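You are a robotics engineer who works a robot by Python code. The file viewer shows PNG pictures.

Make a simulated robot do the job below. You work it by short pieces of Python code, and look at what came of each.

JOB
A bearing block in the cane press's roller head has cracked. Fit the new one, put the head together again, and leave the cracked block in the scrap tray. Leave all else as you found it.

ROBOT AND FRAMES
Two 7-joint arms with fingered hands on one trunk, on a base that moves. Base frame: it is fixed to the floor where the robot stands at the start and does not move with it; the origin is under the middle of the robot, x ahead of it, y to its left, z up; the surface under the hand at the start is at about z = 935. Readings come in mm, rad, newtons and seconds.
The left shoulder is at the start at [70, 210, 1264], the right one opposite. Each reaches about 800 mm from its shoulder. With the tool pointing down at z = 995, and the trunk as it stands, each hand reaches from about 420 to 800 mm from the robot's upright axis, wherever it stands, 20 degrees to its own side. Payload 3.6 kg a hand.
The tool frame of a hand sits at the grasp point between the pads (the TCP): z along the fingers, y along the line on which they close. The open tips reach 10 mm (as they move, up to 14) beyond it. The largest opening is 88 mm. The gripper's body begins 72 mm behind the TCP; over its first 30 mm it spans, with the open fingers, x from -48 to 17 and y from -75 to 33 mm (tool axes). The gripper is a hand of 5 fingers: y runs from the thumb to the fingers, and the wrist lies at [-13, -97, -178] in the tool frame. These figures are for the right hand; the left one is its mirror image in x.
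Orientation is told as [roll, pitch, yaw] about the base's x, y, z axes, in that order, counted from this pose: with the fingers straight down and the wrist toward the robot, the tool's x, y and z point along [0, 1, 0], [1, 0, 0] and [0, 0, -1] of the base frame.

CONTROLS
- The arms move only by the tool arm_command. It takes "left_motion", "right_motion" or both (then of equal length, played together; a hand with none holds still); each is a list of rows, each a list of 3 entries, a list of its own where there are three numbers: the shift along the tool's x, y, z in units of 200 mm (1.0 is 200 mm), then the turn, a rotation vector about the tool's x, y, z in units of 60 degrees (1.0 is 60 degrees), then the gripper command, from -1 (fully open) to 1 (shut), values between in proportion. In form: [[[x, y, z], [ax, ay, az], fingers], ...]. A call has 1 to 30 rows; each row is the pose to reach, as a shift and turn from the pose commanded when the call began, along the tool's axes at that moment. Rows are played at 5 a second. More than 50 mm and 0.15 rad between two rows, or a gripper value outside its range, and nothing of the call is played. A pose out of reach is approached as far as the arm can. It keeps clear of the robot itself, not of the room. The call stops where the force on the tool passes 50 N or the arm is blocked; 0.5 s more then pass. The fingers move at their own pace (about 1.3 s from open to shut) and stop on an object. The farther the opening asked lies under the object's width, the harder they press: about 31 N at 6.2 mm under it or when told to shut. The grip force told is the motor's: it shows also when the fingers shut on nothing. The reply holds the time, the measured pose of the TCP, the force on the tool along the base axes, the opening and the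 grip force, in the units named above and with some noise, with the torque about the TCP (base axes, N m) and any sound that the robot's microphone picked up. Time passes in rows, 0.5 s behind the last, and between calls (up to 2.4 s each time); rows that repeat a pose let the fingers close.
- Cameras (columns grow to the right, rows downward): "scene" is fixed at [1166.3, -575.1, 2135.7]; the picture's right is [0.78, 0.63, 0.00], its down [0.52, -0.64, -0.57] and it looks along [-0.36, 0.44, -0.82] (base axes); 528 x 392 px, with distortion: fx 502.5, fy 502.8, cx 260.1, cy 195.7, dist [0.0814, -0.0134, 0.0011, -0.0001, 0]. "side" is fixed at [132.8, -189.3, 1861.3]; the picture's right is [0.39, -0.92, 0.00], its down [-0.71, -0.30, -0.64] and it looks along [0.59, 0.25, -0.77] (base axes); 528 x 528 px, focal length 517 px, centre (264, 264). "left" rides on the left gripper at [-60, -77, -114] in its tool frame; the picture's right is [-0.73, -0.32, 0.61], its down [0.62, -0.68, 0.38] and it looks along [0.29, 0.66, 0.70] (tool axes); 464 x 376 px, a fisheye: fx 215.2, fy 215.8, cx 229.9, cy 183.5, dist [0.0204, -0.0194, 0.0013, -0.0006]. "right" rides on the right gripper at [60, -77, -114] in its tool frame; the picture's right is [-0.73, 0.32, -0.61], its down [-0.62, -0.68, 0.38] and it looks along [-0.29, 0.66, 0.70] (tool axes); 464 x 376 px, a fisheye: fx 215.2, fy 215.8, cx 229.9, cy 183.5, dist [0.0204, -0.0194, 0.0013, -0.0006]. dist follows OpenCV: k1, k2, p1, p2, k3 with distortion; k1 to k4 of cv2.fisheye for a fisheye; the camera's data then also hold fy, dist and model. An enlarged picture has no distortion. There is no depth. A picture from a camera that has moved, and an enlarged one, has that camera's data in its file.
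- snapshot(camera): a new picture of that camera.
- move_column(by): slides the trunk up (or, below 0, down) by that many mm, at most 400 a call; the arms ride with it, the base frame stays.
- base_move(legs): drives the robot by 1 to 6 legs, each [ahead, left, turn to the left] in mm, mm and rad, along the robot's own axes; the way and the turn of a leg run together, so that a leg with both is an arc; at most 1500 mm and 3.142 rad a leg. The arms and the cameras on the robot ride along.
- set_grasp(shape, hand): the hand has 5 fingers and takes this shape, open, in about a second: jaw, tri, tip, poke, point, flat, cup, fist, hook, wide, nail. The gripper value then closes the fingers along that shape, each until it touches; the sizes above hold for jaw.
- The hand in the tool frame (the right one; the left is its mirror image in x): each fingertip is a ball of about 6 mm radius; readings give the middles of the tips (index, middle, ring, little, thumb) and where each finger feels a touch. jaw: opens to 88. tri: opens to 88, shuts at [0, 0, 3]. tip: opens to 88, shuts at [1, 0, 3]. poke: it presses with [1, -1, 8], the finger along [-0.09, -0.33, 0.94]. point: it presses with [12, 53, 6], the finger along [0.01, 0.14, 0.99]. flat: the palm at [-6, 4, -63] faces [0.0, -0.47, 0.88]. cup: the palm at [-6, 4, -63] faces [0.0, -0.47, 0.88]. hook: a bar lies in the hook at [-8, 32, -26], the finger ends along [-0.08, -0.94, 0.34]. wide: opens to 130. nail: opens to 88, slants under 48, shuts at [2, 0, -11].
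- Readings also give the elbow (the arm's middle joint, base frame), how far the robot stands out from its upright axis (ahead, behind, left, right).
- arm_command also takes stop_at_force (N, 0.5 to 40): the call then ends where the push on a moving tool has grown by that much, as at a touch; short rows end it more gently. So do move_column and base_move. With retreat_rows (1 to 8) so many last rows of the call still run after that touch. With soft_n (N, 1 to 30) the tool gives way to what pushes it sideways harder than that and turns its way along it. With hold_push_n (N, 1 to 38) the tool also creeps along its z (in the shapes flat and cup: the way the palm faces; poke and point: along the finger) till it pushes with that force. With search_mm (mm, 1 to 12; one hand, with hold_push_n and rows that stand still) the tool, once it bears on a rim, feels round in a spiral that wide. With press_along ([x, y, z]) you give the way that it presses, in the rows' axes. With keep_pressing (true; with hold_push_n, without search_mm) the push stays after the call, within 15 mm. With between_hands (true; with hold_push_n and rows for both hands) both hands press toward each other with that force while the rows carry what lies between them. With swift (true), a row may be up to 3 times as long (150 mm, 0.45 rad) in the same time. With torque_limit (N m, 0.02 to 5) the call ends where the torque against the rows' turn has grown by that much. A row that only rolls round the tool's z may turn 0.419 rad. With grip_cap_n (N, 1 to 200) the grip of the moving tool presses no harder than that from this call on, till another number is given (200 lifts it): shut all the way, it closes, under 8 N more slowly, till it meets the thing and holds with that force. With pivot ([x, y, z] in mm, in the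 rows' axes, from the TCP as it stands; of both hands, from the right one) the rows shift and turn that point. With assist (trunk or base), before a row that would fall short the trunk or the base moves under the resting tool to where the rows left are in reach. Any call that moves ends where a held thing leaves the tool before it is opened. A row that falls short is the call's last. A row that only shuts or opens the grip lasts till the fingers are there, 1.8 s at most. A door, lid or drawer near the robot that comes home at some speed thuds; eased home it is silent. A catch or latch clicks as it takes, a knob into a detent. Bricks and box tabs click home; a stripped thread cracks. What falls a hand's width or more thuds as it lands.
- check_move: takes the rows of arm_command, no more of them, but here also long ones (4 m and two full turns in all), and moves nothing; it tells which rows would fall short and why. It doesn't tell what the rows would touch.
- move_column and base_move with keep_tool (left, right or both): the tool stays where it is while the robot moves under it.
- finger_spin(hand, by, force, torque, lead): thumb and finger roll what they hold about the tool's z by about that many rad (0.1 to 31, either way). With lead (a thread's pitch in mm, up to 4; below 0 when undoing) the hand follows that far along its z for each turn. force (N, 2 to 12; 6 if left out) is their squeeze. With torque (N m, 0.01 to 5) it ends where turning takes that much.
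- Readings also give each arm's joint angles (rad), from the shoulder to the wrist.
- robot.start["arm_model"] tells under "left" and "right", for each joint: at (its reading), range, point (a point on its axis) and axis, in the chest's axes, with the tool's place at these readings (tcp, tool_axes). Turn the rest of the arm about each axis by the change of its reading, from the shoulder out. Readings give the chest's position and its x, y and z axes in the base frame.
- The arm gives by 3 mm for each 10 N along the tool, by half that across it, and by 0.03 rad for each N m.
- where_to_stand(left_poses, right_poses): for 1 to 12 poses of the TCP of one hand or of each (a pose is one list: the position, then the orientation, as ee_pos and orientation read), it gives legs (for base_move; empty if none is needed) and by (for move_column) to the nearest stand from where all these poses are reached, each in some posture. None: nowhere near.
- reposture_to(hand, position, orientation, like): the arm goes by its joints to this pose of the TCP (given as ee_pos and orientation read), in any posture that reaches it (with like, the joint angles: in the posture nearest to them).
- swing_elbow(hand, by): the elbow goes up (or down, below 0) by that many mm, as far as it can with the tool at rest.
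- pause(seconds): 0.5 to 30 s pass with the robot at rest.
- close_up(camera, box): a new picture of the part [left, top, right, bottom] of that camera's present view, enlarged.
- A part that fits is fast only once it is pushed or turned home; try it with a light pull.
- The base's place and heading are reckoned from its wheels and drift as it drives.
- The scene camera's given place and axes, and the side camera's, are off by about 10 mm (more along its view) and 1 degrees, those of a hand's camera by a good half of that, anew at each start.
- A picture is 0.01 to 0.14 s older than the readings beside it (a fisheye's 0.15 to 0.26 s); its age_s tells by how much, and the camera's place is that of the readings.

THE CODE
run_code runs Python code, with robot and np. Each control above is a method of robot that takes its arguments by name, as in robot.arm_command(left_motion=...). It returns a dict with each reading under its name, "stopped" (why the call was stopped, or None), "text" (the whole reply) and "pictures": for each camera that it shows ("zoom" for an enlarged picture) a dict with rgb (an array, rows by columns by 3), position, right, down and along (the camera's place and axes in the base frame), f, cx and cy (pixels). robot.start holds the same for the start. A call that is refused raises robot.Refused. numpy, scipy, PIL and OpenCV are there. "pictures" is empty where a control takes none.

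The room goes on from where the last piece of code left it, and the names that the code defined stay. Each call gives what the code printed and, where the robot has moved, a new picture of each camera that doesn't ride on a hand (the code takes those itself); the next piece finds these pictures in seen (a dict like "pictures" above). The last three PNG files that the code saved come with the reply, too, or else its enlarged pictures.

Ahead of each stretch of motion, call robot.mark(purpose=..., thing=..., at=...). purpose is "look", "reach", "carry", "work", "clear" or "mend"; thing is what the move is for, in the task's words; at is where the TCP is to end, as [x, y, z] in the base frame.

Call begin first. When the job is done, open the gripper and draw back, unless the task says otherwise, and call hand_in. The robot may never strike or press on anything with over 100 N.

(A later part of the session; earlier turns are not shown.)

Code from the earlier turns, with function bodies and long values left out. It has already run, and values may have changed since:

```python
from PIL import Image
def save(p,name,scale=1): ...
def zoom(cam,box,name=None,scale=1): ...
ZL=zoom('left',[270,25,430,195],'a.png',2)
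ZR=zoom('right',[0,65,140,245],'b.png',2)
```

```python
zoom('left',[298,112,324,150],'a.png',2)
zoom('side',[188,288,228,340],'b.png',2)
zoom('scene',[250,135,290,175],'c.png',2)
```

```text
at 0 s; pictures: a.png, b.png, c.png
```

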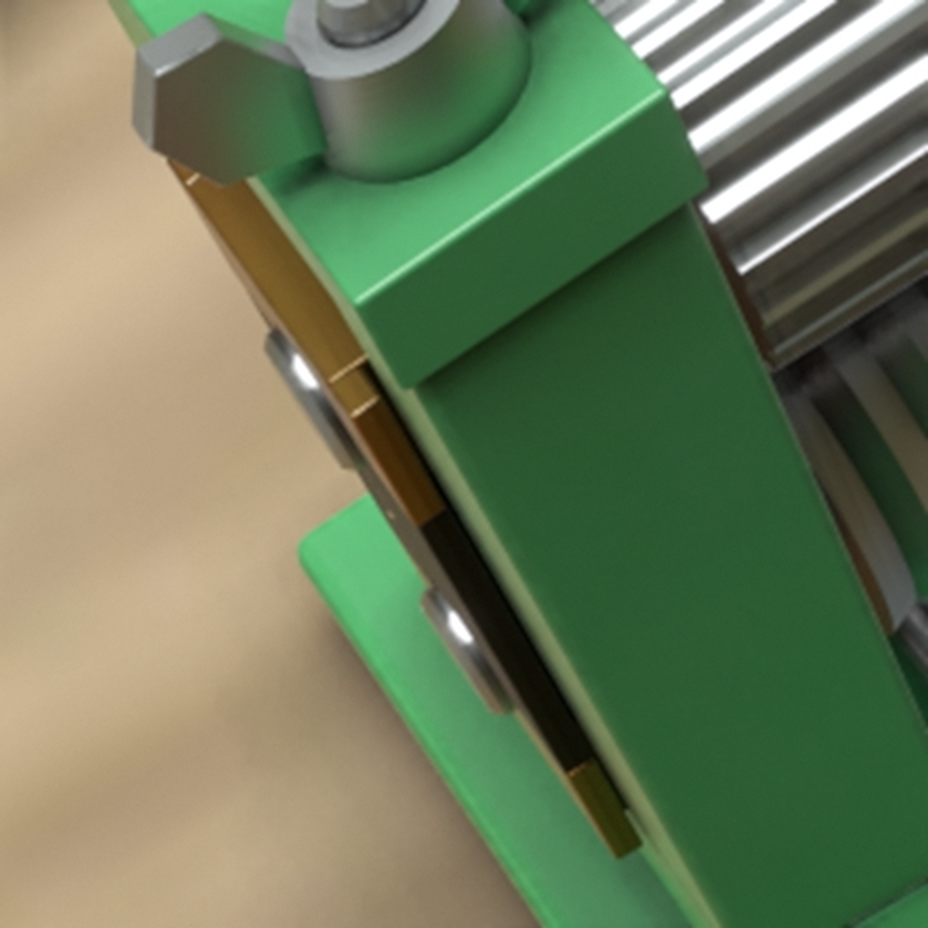

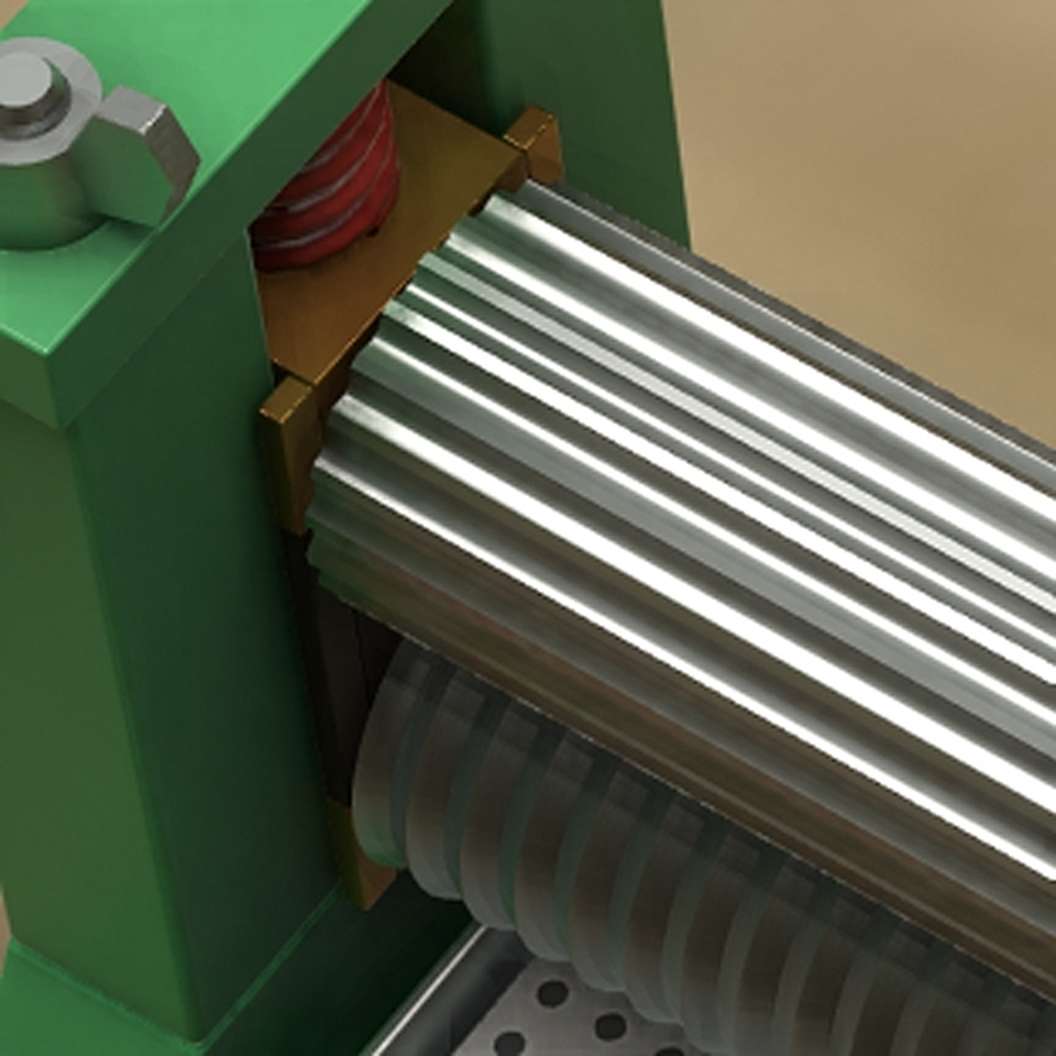

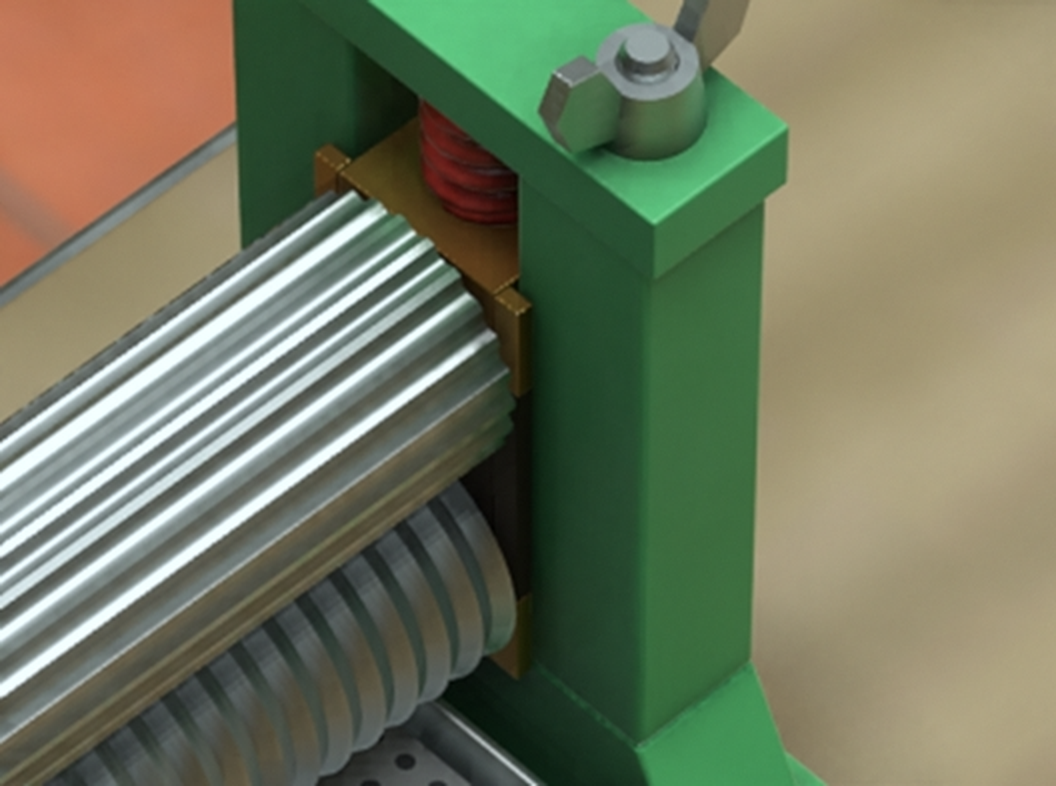

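```python
import time, cv2, pickle
from scipy.spatial.transform import Rotation as Rot
from scipy.optimize import least_squares
from PIL import ImageDraw
PICS={}
def grid(p,name,scale=2,step=50,crop=None):
    im=Image.fromarray(np.asarray(p['rgb']).astype(np.uint8))
    im=im.resize((im.width*scale,im.height*scale),Image.LANCZOS)
    im.save(name)
def Z(key,cam,box,name=None,scale=2):
    p=zoom(cam,box,name,scale); p=dict(p); p['cam']=cam; PICS[key]=p; return p
Z('s1','side',[165,255,245,335],'a.png')
Z('s2','side',[225,290,305,370],'b.png')
Z('s3','side',[165,310,305,410],'c.png')
for k in ['s1','s2','s3']: print({a:b for a,b in PICS[k].items() if a!='rgb'},PICS[k]['rgb'].shape)
```

```text
{'position': array([ 132.8, -189.3, 1861.3]), 'right': array([ 0.391 , -0.9204,  0.    ]), 'down': array([-0.7068, -0.3002, -0.6406]), 'along': array([ 0.5896,  0.2505, -0.7679]), 'f': 3413.3, 'cx': 653.4, 'cy': 59.4, 'age_s': 0.043, 'cam': 'side'} (528, 528, 3)
{'position': array([ 132.8, -189.3, 1861.3]), 'right': array([ 0.391 , -0.9204,  0.    ]), 'down': array([-0.7068, -0.3002, -0.6406]), 'along': array([ 0.5896,  0.2505, -0.7679]), 'f': 3413.3, 'cx': 257.4, 'cy': -171.6, 'age_s': 0.043, 'cam': 'side'} (528, 528, 3)
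{'position': array([ 132.8, -189.3, 1861.3]), 'right': array([ 0.391 , -0.9204,  0.    ]), 'down': array([-0.7068, -0.3002, -0.6406]), 'along': array([ 0.5896,  0.2505, -0.7679]), 'f': 1950.4, 'cx': 373.4, 'cy': -98.1, 'age_s': 0.043, 'cam': 'side'} (528, 528, 3)
at 0 s; pictures: a.png, b.png, c.png
```

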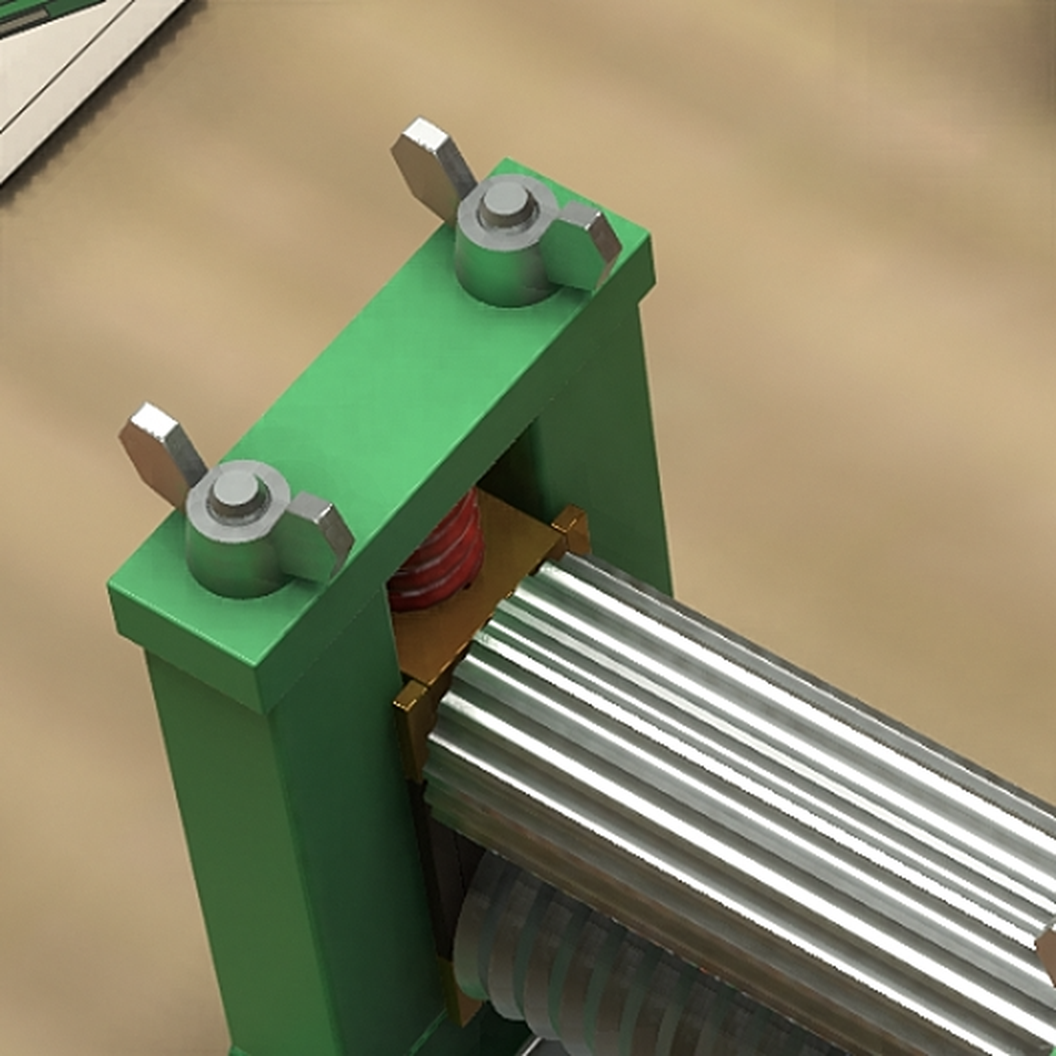

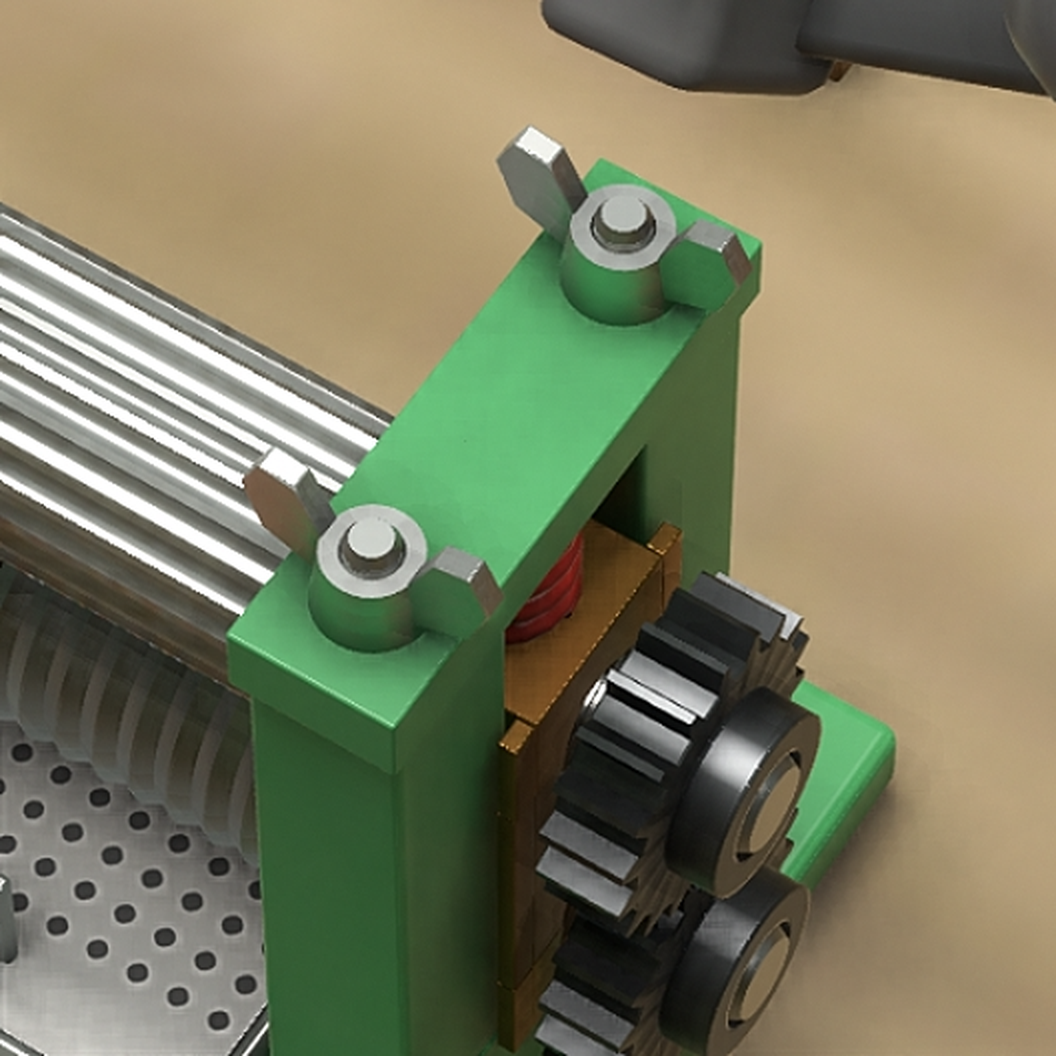

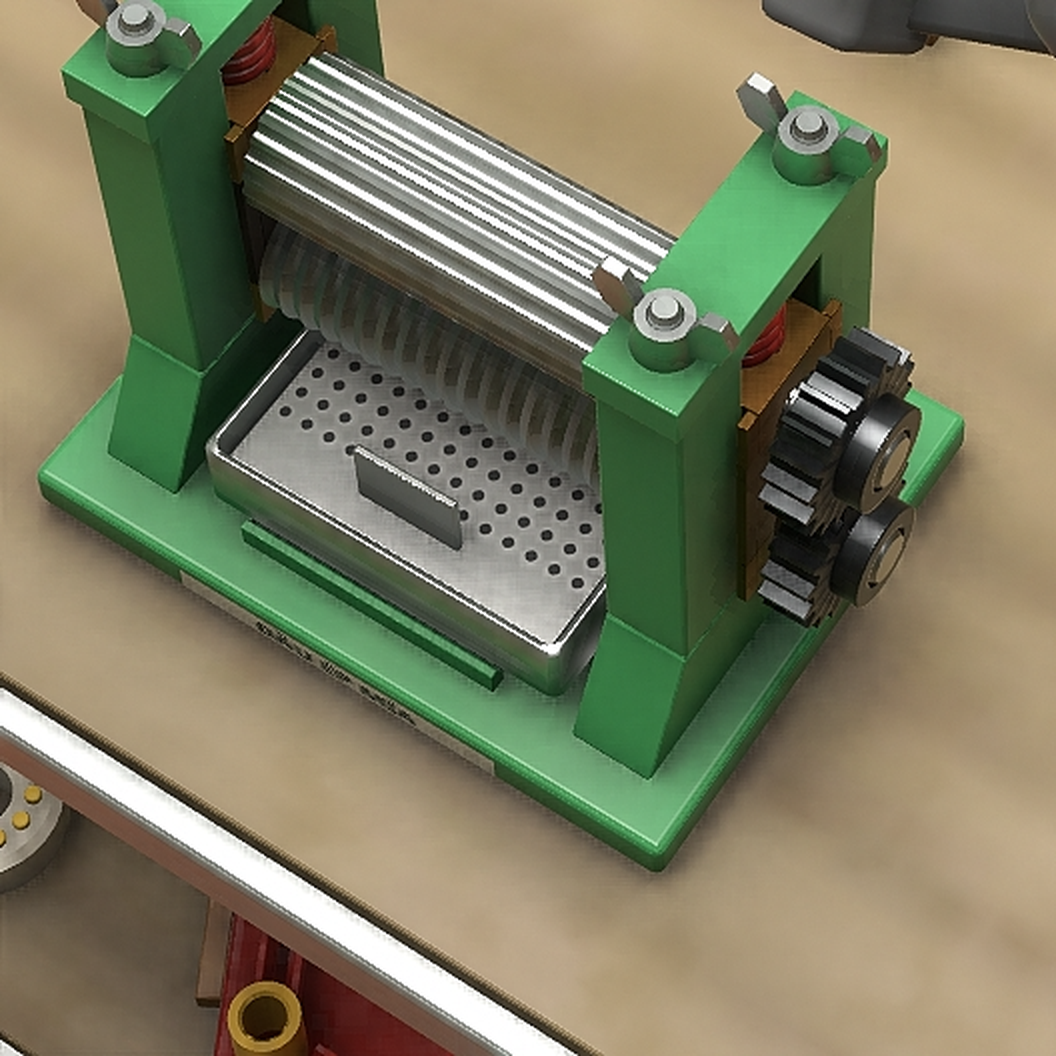

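```python
Z('c1','scene',[240,116,304,164],'a.png')
Z('c2','scene',[205,143,269,191],'b.png')
Z('c3','scene',[202,150,298,222],'c.png')
for k in ['c1','c2','c3']: print({a:b for a,b in PICS[k].items() if a!='rgb'},PICS[k]['rgb'].shape)
```

```text
{'position': array([1166.3, -575.1, 2135.7]), 'right': array([0.779 , 0.6271, 0.    ]), 'down': array([ 0.5165, -0.6416, -0.5671]), 'along': array([-0.3556,  0.4418, -0.8236]), 'f': 4128.7, 'cx': 166.2, 'cy': 653.0, 'age_s': 0.035, 'cam': 'scene'} (393, 528, 3)
{'position': array([1166.3, -575.1, 2135.7]), 'right': array([0.779 , 0.6271, 0.    ]), 'down': array([ 0.5165, -0.6416, -0.5671]), 'along': array([-0.3556,  0.4418, -0.8236]), 'f': 4114.8, 'cx': 453.0, 'cy': 431.0, 'age_s': 0.035, 'cam': 'scene'} (393, 528, 3)
{'position': array([1166.3, -575.1, 2135.7]), 'right': array([0.779 , 0.6271, 0.    ]), 'down': array([ 0.5165, -0.6416, -0.5671]), 'along': array([-0.3556,  0.4418, -0.8236]), 'f': 2744.7, 'cx': 319.0, 'cy': 249.2, 'age_s': 0.035, 'cam': 'scene'} (393, 528, 3)
at 0 s; pictures: a.png, b.png, c.png
```

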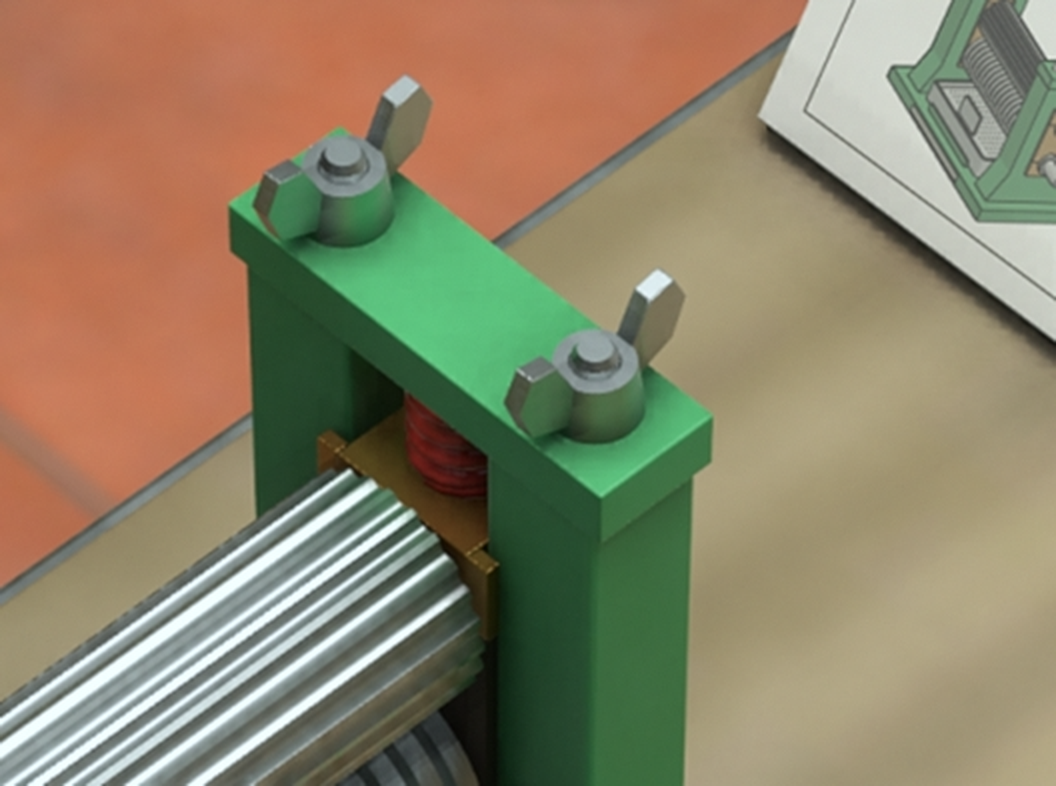

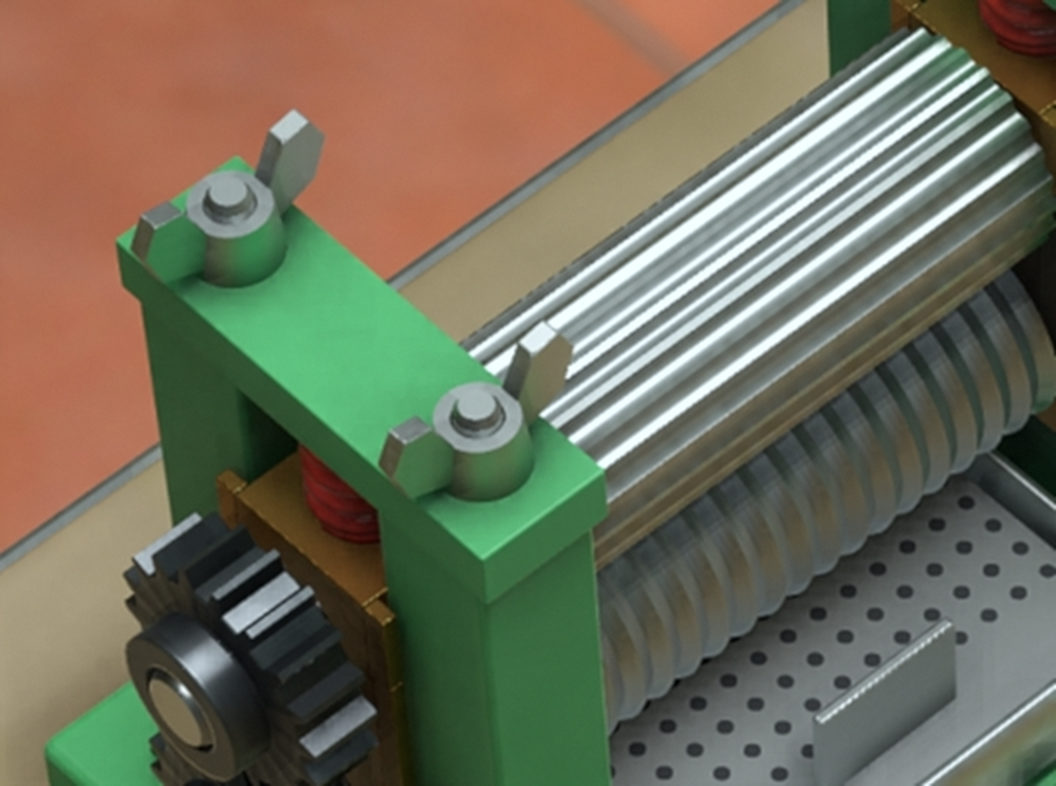

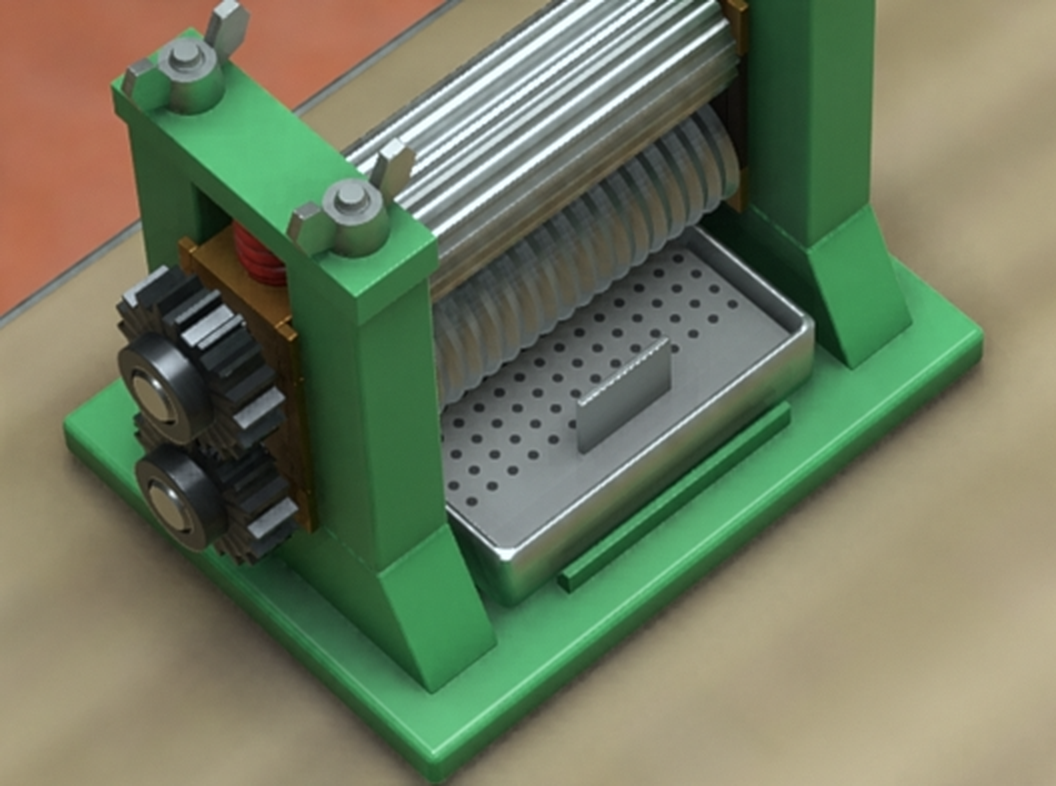

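```python
Z('l1','left',[272,70,330,128],'a.png')
Z('l2','left',[345,25,405,85],'b.png')
Z('r1','right',[48,135,122,222],'c.png')
for k in ['l1','l2','r1']: print({a:b for a,b in PICS[k].items() if a!='rgb'},PICS[k]['rgb'].shape)
```

```text
{'position': array([ 359.9,  235.5, 1328.8]), 'right': array([-0.3222, -0.7274, -0.6058]), 'down': array([-0.6819,  0.6223, -0.3846]), 'along': array([ 0.6567,  0.2892, -0.6965]), 'f': 1279.5, 'cx': -253.4, 'cy': 804.5, 'age_s': 0.232, 'cam': 'left'} (464, 464, 3)
{'position': array([ 359.9,  235.5, 1328.8]), 'right': array([-0.3222, -0.7274, -0.6058]), 'down': array([-0.6819,  0.6223, -0.3846]), 'along': array([ 0.6567,  0.2892, -0.6965]), 'f': 569.3, 'cx': -364.4, 'cy': 761.0, 'age_s': 0.232, 'cam': 'left'} (464, 464, 3)
{'position': array([ 480.7,  -56.4, 1372.8]), 'right': array([ 0.3221, -0.7259,  0.6077]), 'down': array([-0.6824, -0.623 , -0.3824]), 'along': array([ 0.6562, -0.2915, -0.696 ]), 'f': 771.8, 'cx': 885.1, 'cy': 256.9, 'age_s': 0.242, 'cam': 'right'} (464, 464, 3)
at 0 s; pictures: a.png, b.png, c.png
```

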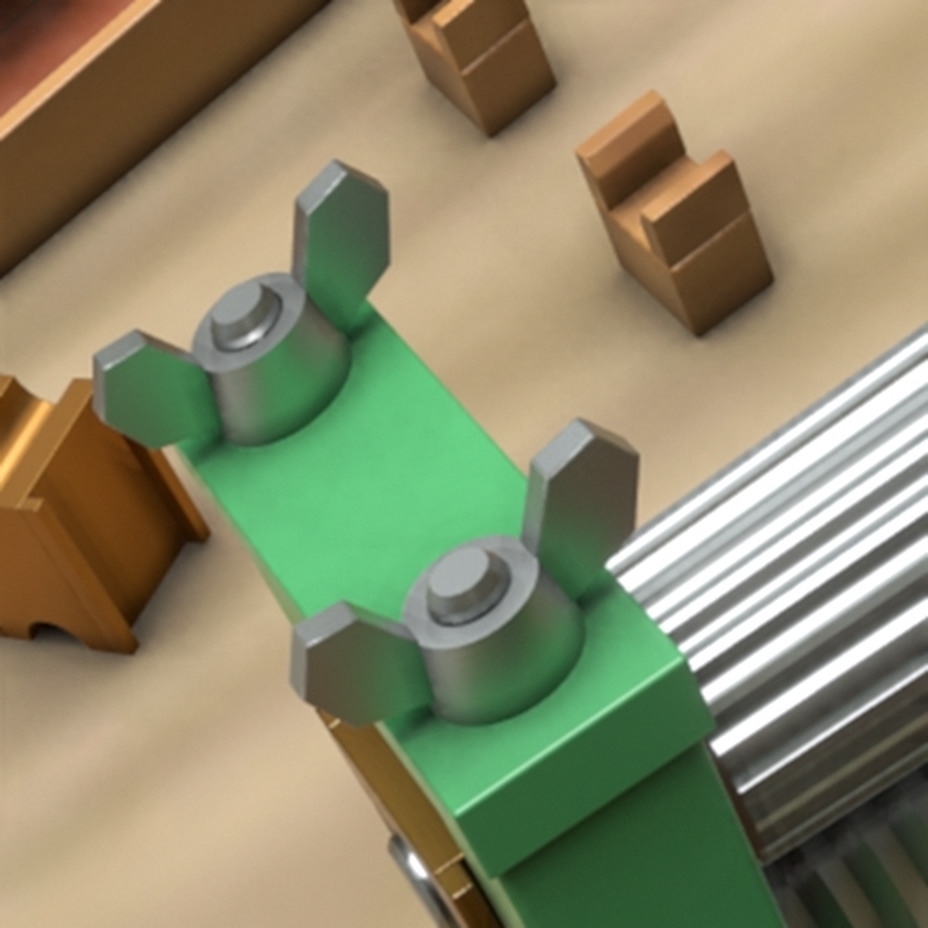

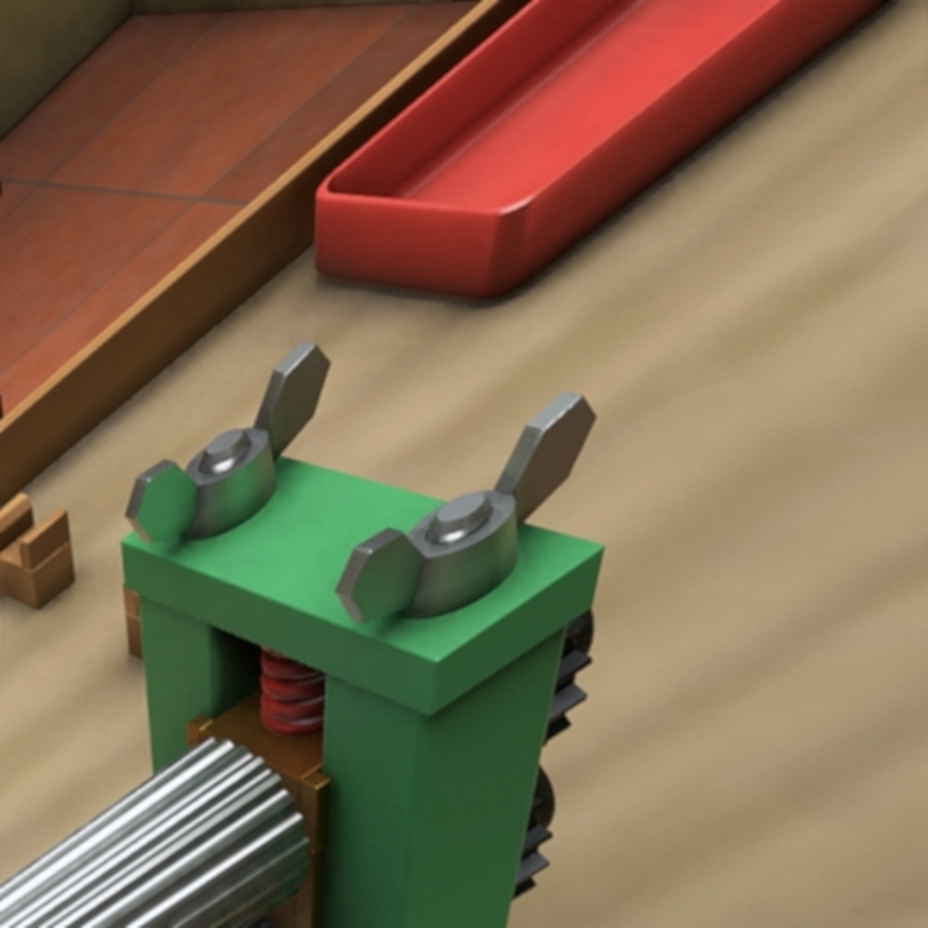

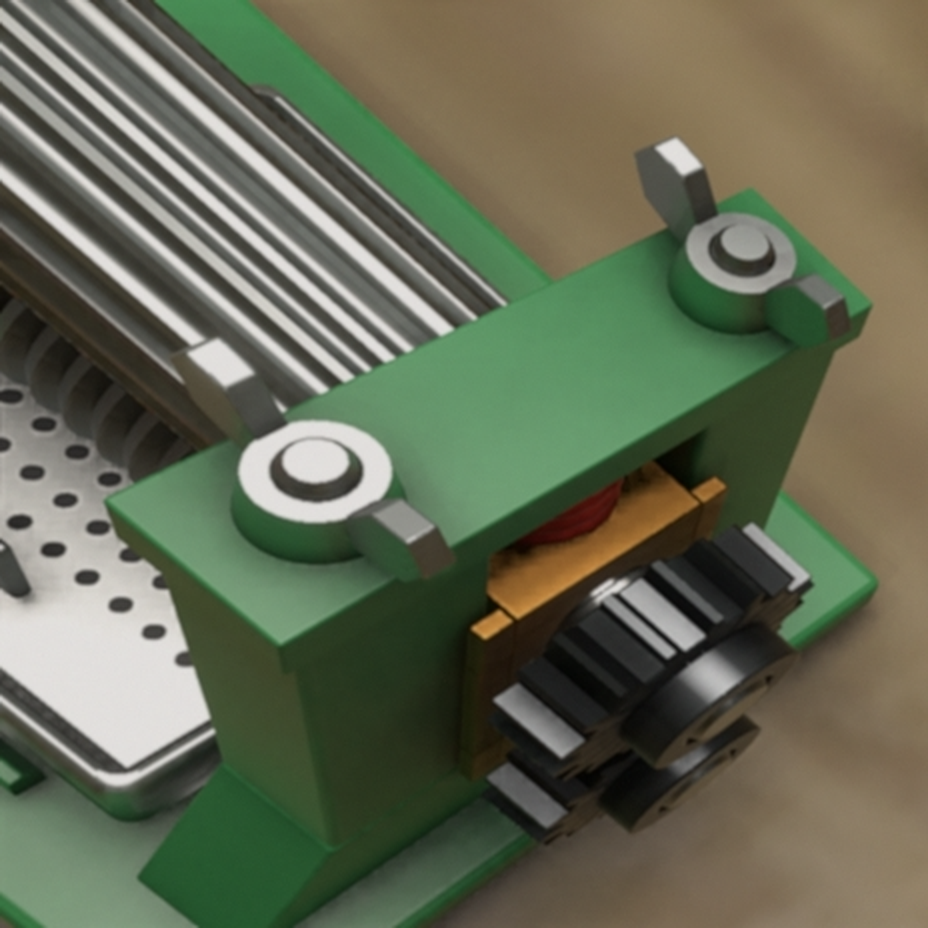

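```python
lib = r'''
import numpy as np, cv2
from scipy.spatial.transform import Rotation as Rot
from scipy.optimize import least_squares
CAMS=['scene','side','left','right']
def campose(p,corr=None):
    R=np.array([p['right'],p['down'],p['along']],float).T
    U,_,Vt=np.linalg.svd(R); R=U@Vt
    c=np.array(p['position'],float)
    if corr is not None:
        c=c+R@corr[:3]; R=R@Rot.from_rotvec(corr[3:6]).as_matrix()
    return c,R
def projc(p,X,corr=None):
    c,R=campose(p,corr); q=(np.atleast_2d(X)-c)@R
    return np.stack([p['f']*q[:,0]/q[:,2]+p['cx'],p['f']*q[:,1]/q[:,2]+p['cy']],1)
'''
exec(lib)
# head model: name -> function(params) in head frame
P0=dict(hx=500,hy=60,yaw=0,a=35,b=75,zs=1130,cl=48,cw=12,zc=1113,zcb=1103,px=46,zp=990,fx=62,zb=947)
def headpt(n,P):
    t=n[0]
    if t=='S': v=(n[1]*P['a'],n[2]*P['b'],P['zs'])
    elif t=='C': v=(n[2]*P['cl'],n[1]*P['b']+n[3]*P['cw'],P['zc'])
    elif t=='CB': v=(n[2]*P['cl'],n[1]*P['b']+n[3]*P['cw'],P['zcb'])
    elif t=='SH': v=(n[2]*P['px'],n[1]*P['b']+n[3]*P['cw'],P['zp'])
    elif t=='F': v=(n[2]*P['fx'],n[1]*P['b']+n[3]*P['cw'],P['zb'])
    return H2B(v,P)
def H2B(v,P=None):
    P=P or PP
    c,s=np.cos(P['yaw']),np.sin(P['yaw']); v=np.asarray(v,float)
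    return np.stack([P['hx']+c*v[...,0]-s*v[...,1],P['hy']+s*v[...,0]+c*v[...,1],v[...,2]],-1)
def B2H(X,P=None):
    P=P or PP
    c,s=np.cos(P['yaw']),np.sin(P['yaw']); X=np.asarray(X,float); dx=X[...,0]-P['hx']; dy=X[...,1]-P['hy']
    return np.stack([c*dx+s*dy,-s*dx+c*dy,X[...,2]],-1)
OBS=[]
def ob(k,lst):
    for n,u,v in lst: OBS.append((k,n,u/2,v/2))
ob('s1',[(('S',-1,1),238,488),(('S',1,1),507,196),(('C',1,-1,1),107,585),(('C',1,-1,-1),256,667),(('C',1,1,-1),651,235),(('C',1,1,1),506,157),(('CB',1,-1,-1),265,713)])
ob('s2',[(('S',-1,-1),371,537),(('S',1,-1),623,212),(('C',-1,-1,1),227,637),(('C',-1,-1,-1),392,728),(('C',-1,1,-1),761,244),(('C',-1,1,1),601,157),(('CB',-1,-1,-1),394,773)])
ob('s3',[(('F',1,-1,1),108,455),(('F',1,-1,-1),177,492),(('SH',1,-1,1),133,335),(('SH',1,-1,-1),201,373),(('F',-1,-1,1),574,736),(('F',-1,-1,-1),648,778),(('SH',-1,-1,1),609,617),(('SH',-1,-1,-1),686,659)])
ob('c1',[(('S',-1,1),343,152),(('S',1,1),595,346),(('C',1,-1,-1),229,206),(('C',1,-1,1),340,126),(('C',1,1,-1),602,498),(('C',1,1,1),712,417),(('CB',1,1,-1),602,541)])
ob('c2',[(('S',-1,-1),226,189),(('S',1,-1),474,402),(('C',-1,-1,-1),116,241),(('C',-1,-1,1),237,155),(('C',-1,1,-1),484,560),(('C',-1,1,1),605,470)])
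ob('c3',[(('F',-1,1,-1),432,692),(('F',-1,1,1),497,643),(('SH',-1,1,-1),381,573),(('SH',-1,1,1),446,524),(('F',1,1,-1),852,367),(('F',1,1,1),912,323),(('SH',1,1,-1),808,250),(('SH',1,1,1),870,204)])
ob('l1',[(('S',-1,1),459,571),(('S',1,1),238,302),(('C',1,-1,1),457,815),(('C',1,-1,-1),684,657),(('CB',1,-1,1),493,877)])
ob('l2',[(('S',-1,-1),460,508),(('S',1,-1),227,444),(('C',-1,-1,1),437,662),(('C',-1,-1,-1),604,548),(('C',-1,1,1),122,543)])
ob('r1',[(('S',-1,-1),315,460),(('S',1,-1),741,241),(('C',-1,-1,1),107,499),(('C',-1,-1,-1),281,645),(('C',-1,1,-1),872,305),(('C',-1,1,1),751,188)])
FREE={}   # free points name-> xyz
PP=dict(P0); CORR={c:np.zeros(6) for c in CAMS}; POSEC={}
EXTRA=[]
def BA(verbose=True,sig=0.8):
    global PP,CORR,POSEC,COV
    keys=list(PP.keys()); fk=list(FREE.keys())
    poses=sorted({PICS[k].get('pose',PICS[k]['cam']+'0') for k,_,_,_ in OBS if PICS[k]['cam'] in('left','right')})
    x0=np.concatenate([[PP[k] for k in keys]]+[CORR[c] for c in CAMS]+[FREE[k] for k in fk]+[POSEC.get(q,np.zeros(6)) for q in poses])
    def unpack(x):
        P=dict(zip(keys,x[:len(keys)])); i=len(keys)
        C={c:x[i+6*j:i+6*j+6] for j,c in enumerate(CAMS)}; i+=24
        F={k:x[i+3*j:i+3*j+3] for j,k in enumerate(fk)}; i+=3*len(fk)
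        Q={k:x[i+6*j:i+6*j+6] for j,k in enumerate(poses)}
        return P,C,F,Q
    byk={}
    for k,n,u,v in OBS: byk.setdefault(k,[]).append((n,u,v))
    def res(x):
        P,C,F,Q=unpack(x); r=[]
        for k,l in byk.items():
            p=PICS[k]; X=np.array([F[n] if isinstance(n,str) else headpt(n,P) for n,_,_ in l])
            cc=C[p['cam']]
            if p['cam'] in('left','right'): cc=cc+Q[p.get('pose',p['cam']+'0')]
            r.append(((projc(p,X,cc)-np.array([(u,v) for _,u,v in l]))/sig).ravel())
        for c in CAMS:
            s=np.array([7,7,12,.012,.012,.012])*(1 if c in('scene','side') else .55)
            r.append(C[c]/s)
        for q in poses: r.append(Q[q]/np.array([.4,.4,.4,.0015,.0015,.0015]))
        for f in EXTRA: r.append(np.atleast_1d(f(P,C,F)))
        return np.concatenate(r)
    s=least_squares(res,x0,x_scale='jac')
    PP,CORR,F,POSEC=unpack(s.x); FREE.update(F)
    COV=np.linalg.inv(s.jac.T@s.jac); sd=np.sqrt(np.diag(COV))
    if verbose:
        print({k:(round(PP[k],4 if k=='yaw' else 1),round(sd[i],3 if k=='yaw' else 1)) for i,k in enumerate(keys)})
        for c in CAMS: print(c,np.round(CORR[c][:3],1),np.round(np.degrees(CORR[c][3:]),2))
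        r=s.fun; i=0
        for k,l in byk.items():
            e=r[i:i+2*len(l)]*sig; i+=2*len(l); print(k,round(np.sqrt((e**2).mean()),2),round(abs(e).max(),1),end=' | ')
        print()
BA()
```

```text
{'hx': (np.float64(594.0), np.float64(3.3)), 'hy': (np.float64(92.1), np.float64(2.7)), 'yaw': (np.float64(-0.1573), np.float64(0.004)), 'a': (np.float64(30.0), np.float64(0.2)), 'b': (np.float64(75.2), np.float64(0.6)), 'zs': (np.float64(1127.6), np.float64(4.0)), 'cl': (np.float64(44.8), np.float64(0.3)), 'cw': (np.float64(12.5), np.float64(0.1)), 'zc': (np.float64(1112.9), np.float64(4.1)), 'zcb': (np.float64(1101.8), np.float64(4.1)), 'px': (np.float64(42.8), np.float64(0.6)), 'zp': (np.float64(994.4), np.float64(4.7)), 'fx': (np.float64(60.2), np.float64(0.8)), 'zb': (np.float64(959.1), np.float64(4.9))}
scene [ 4.2 -1.5  1.1] [ 0.78 -0.07  1.09]
side [-3.  -0.  -4.9] [ 0.17 -0.71 -0.55]
left [-0.5 -1.6 -0.5] [ 0.22 -0.01 -0.08]
right [-0.5  2.2  2. ] [-0.06 -0.15  0.06]
s1 0.8 1.3 | s2 0.58 1.2 | s3 1.88 2.4 | c1 0.59 1.4 | c2 0.83 1.3 | c3 1.79 2.3 | l1 0.57 1.4 | l2 0.55 1.0 | r1 0.78 1.4 |
at 0 s; pictures: none, as the robot has not moved
```

```python
Z('s4','side',[238,228,328,298],'a.png')
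Z('c4','scene',[282,194,354,262],'b.png')
Z('r2','right',[100,72,172,148],'c.png')
```

```text
at 0 s; pictures: a.png, b.png, c.png
```

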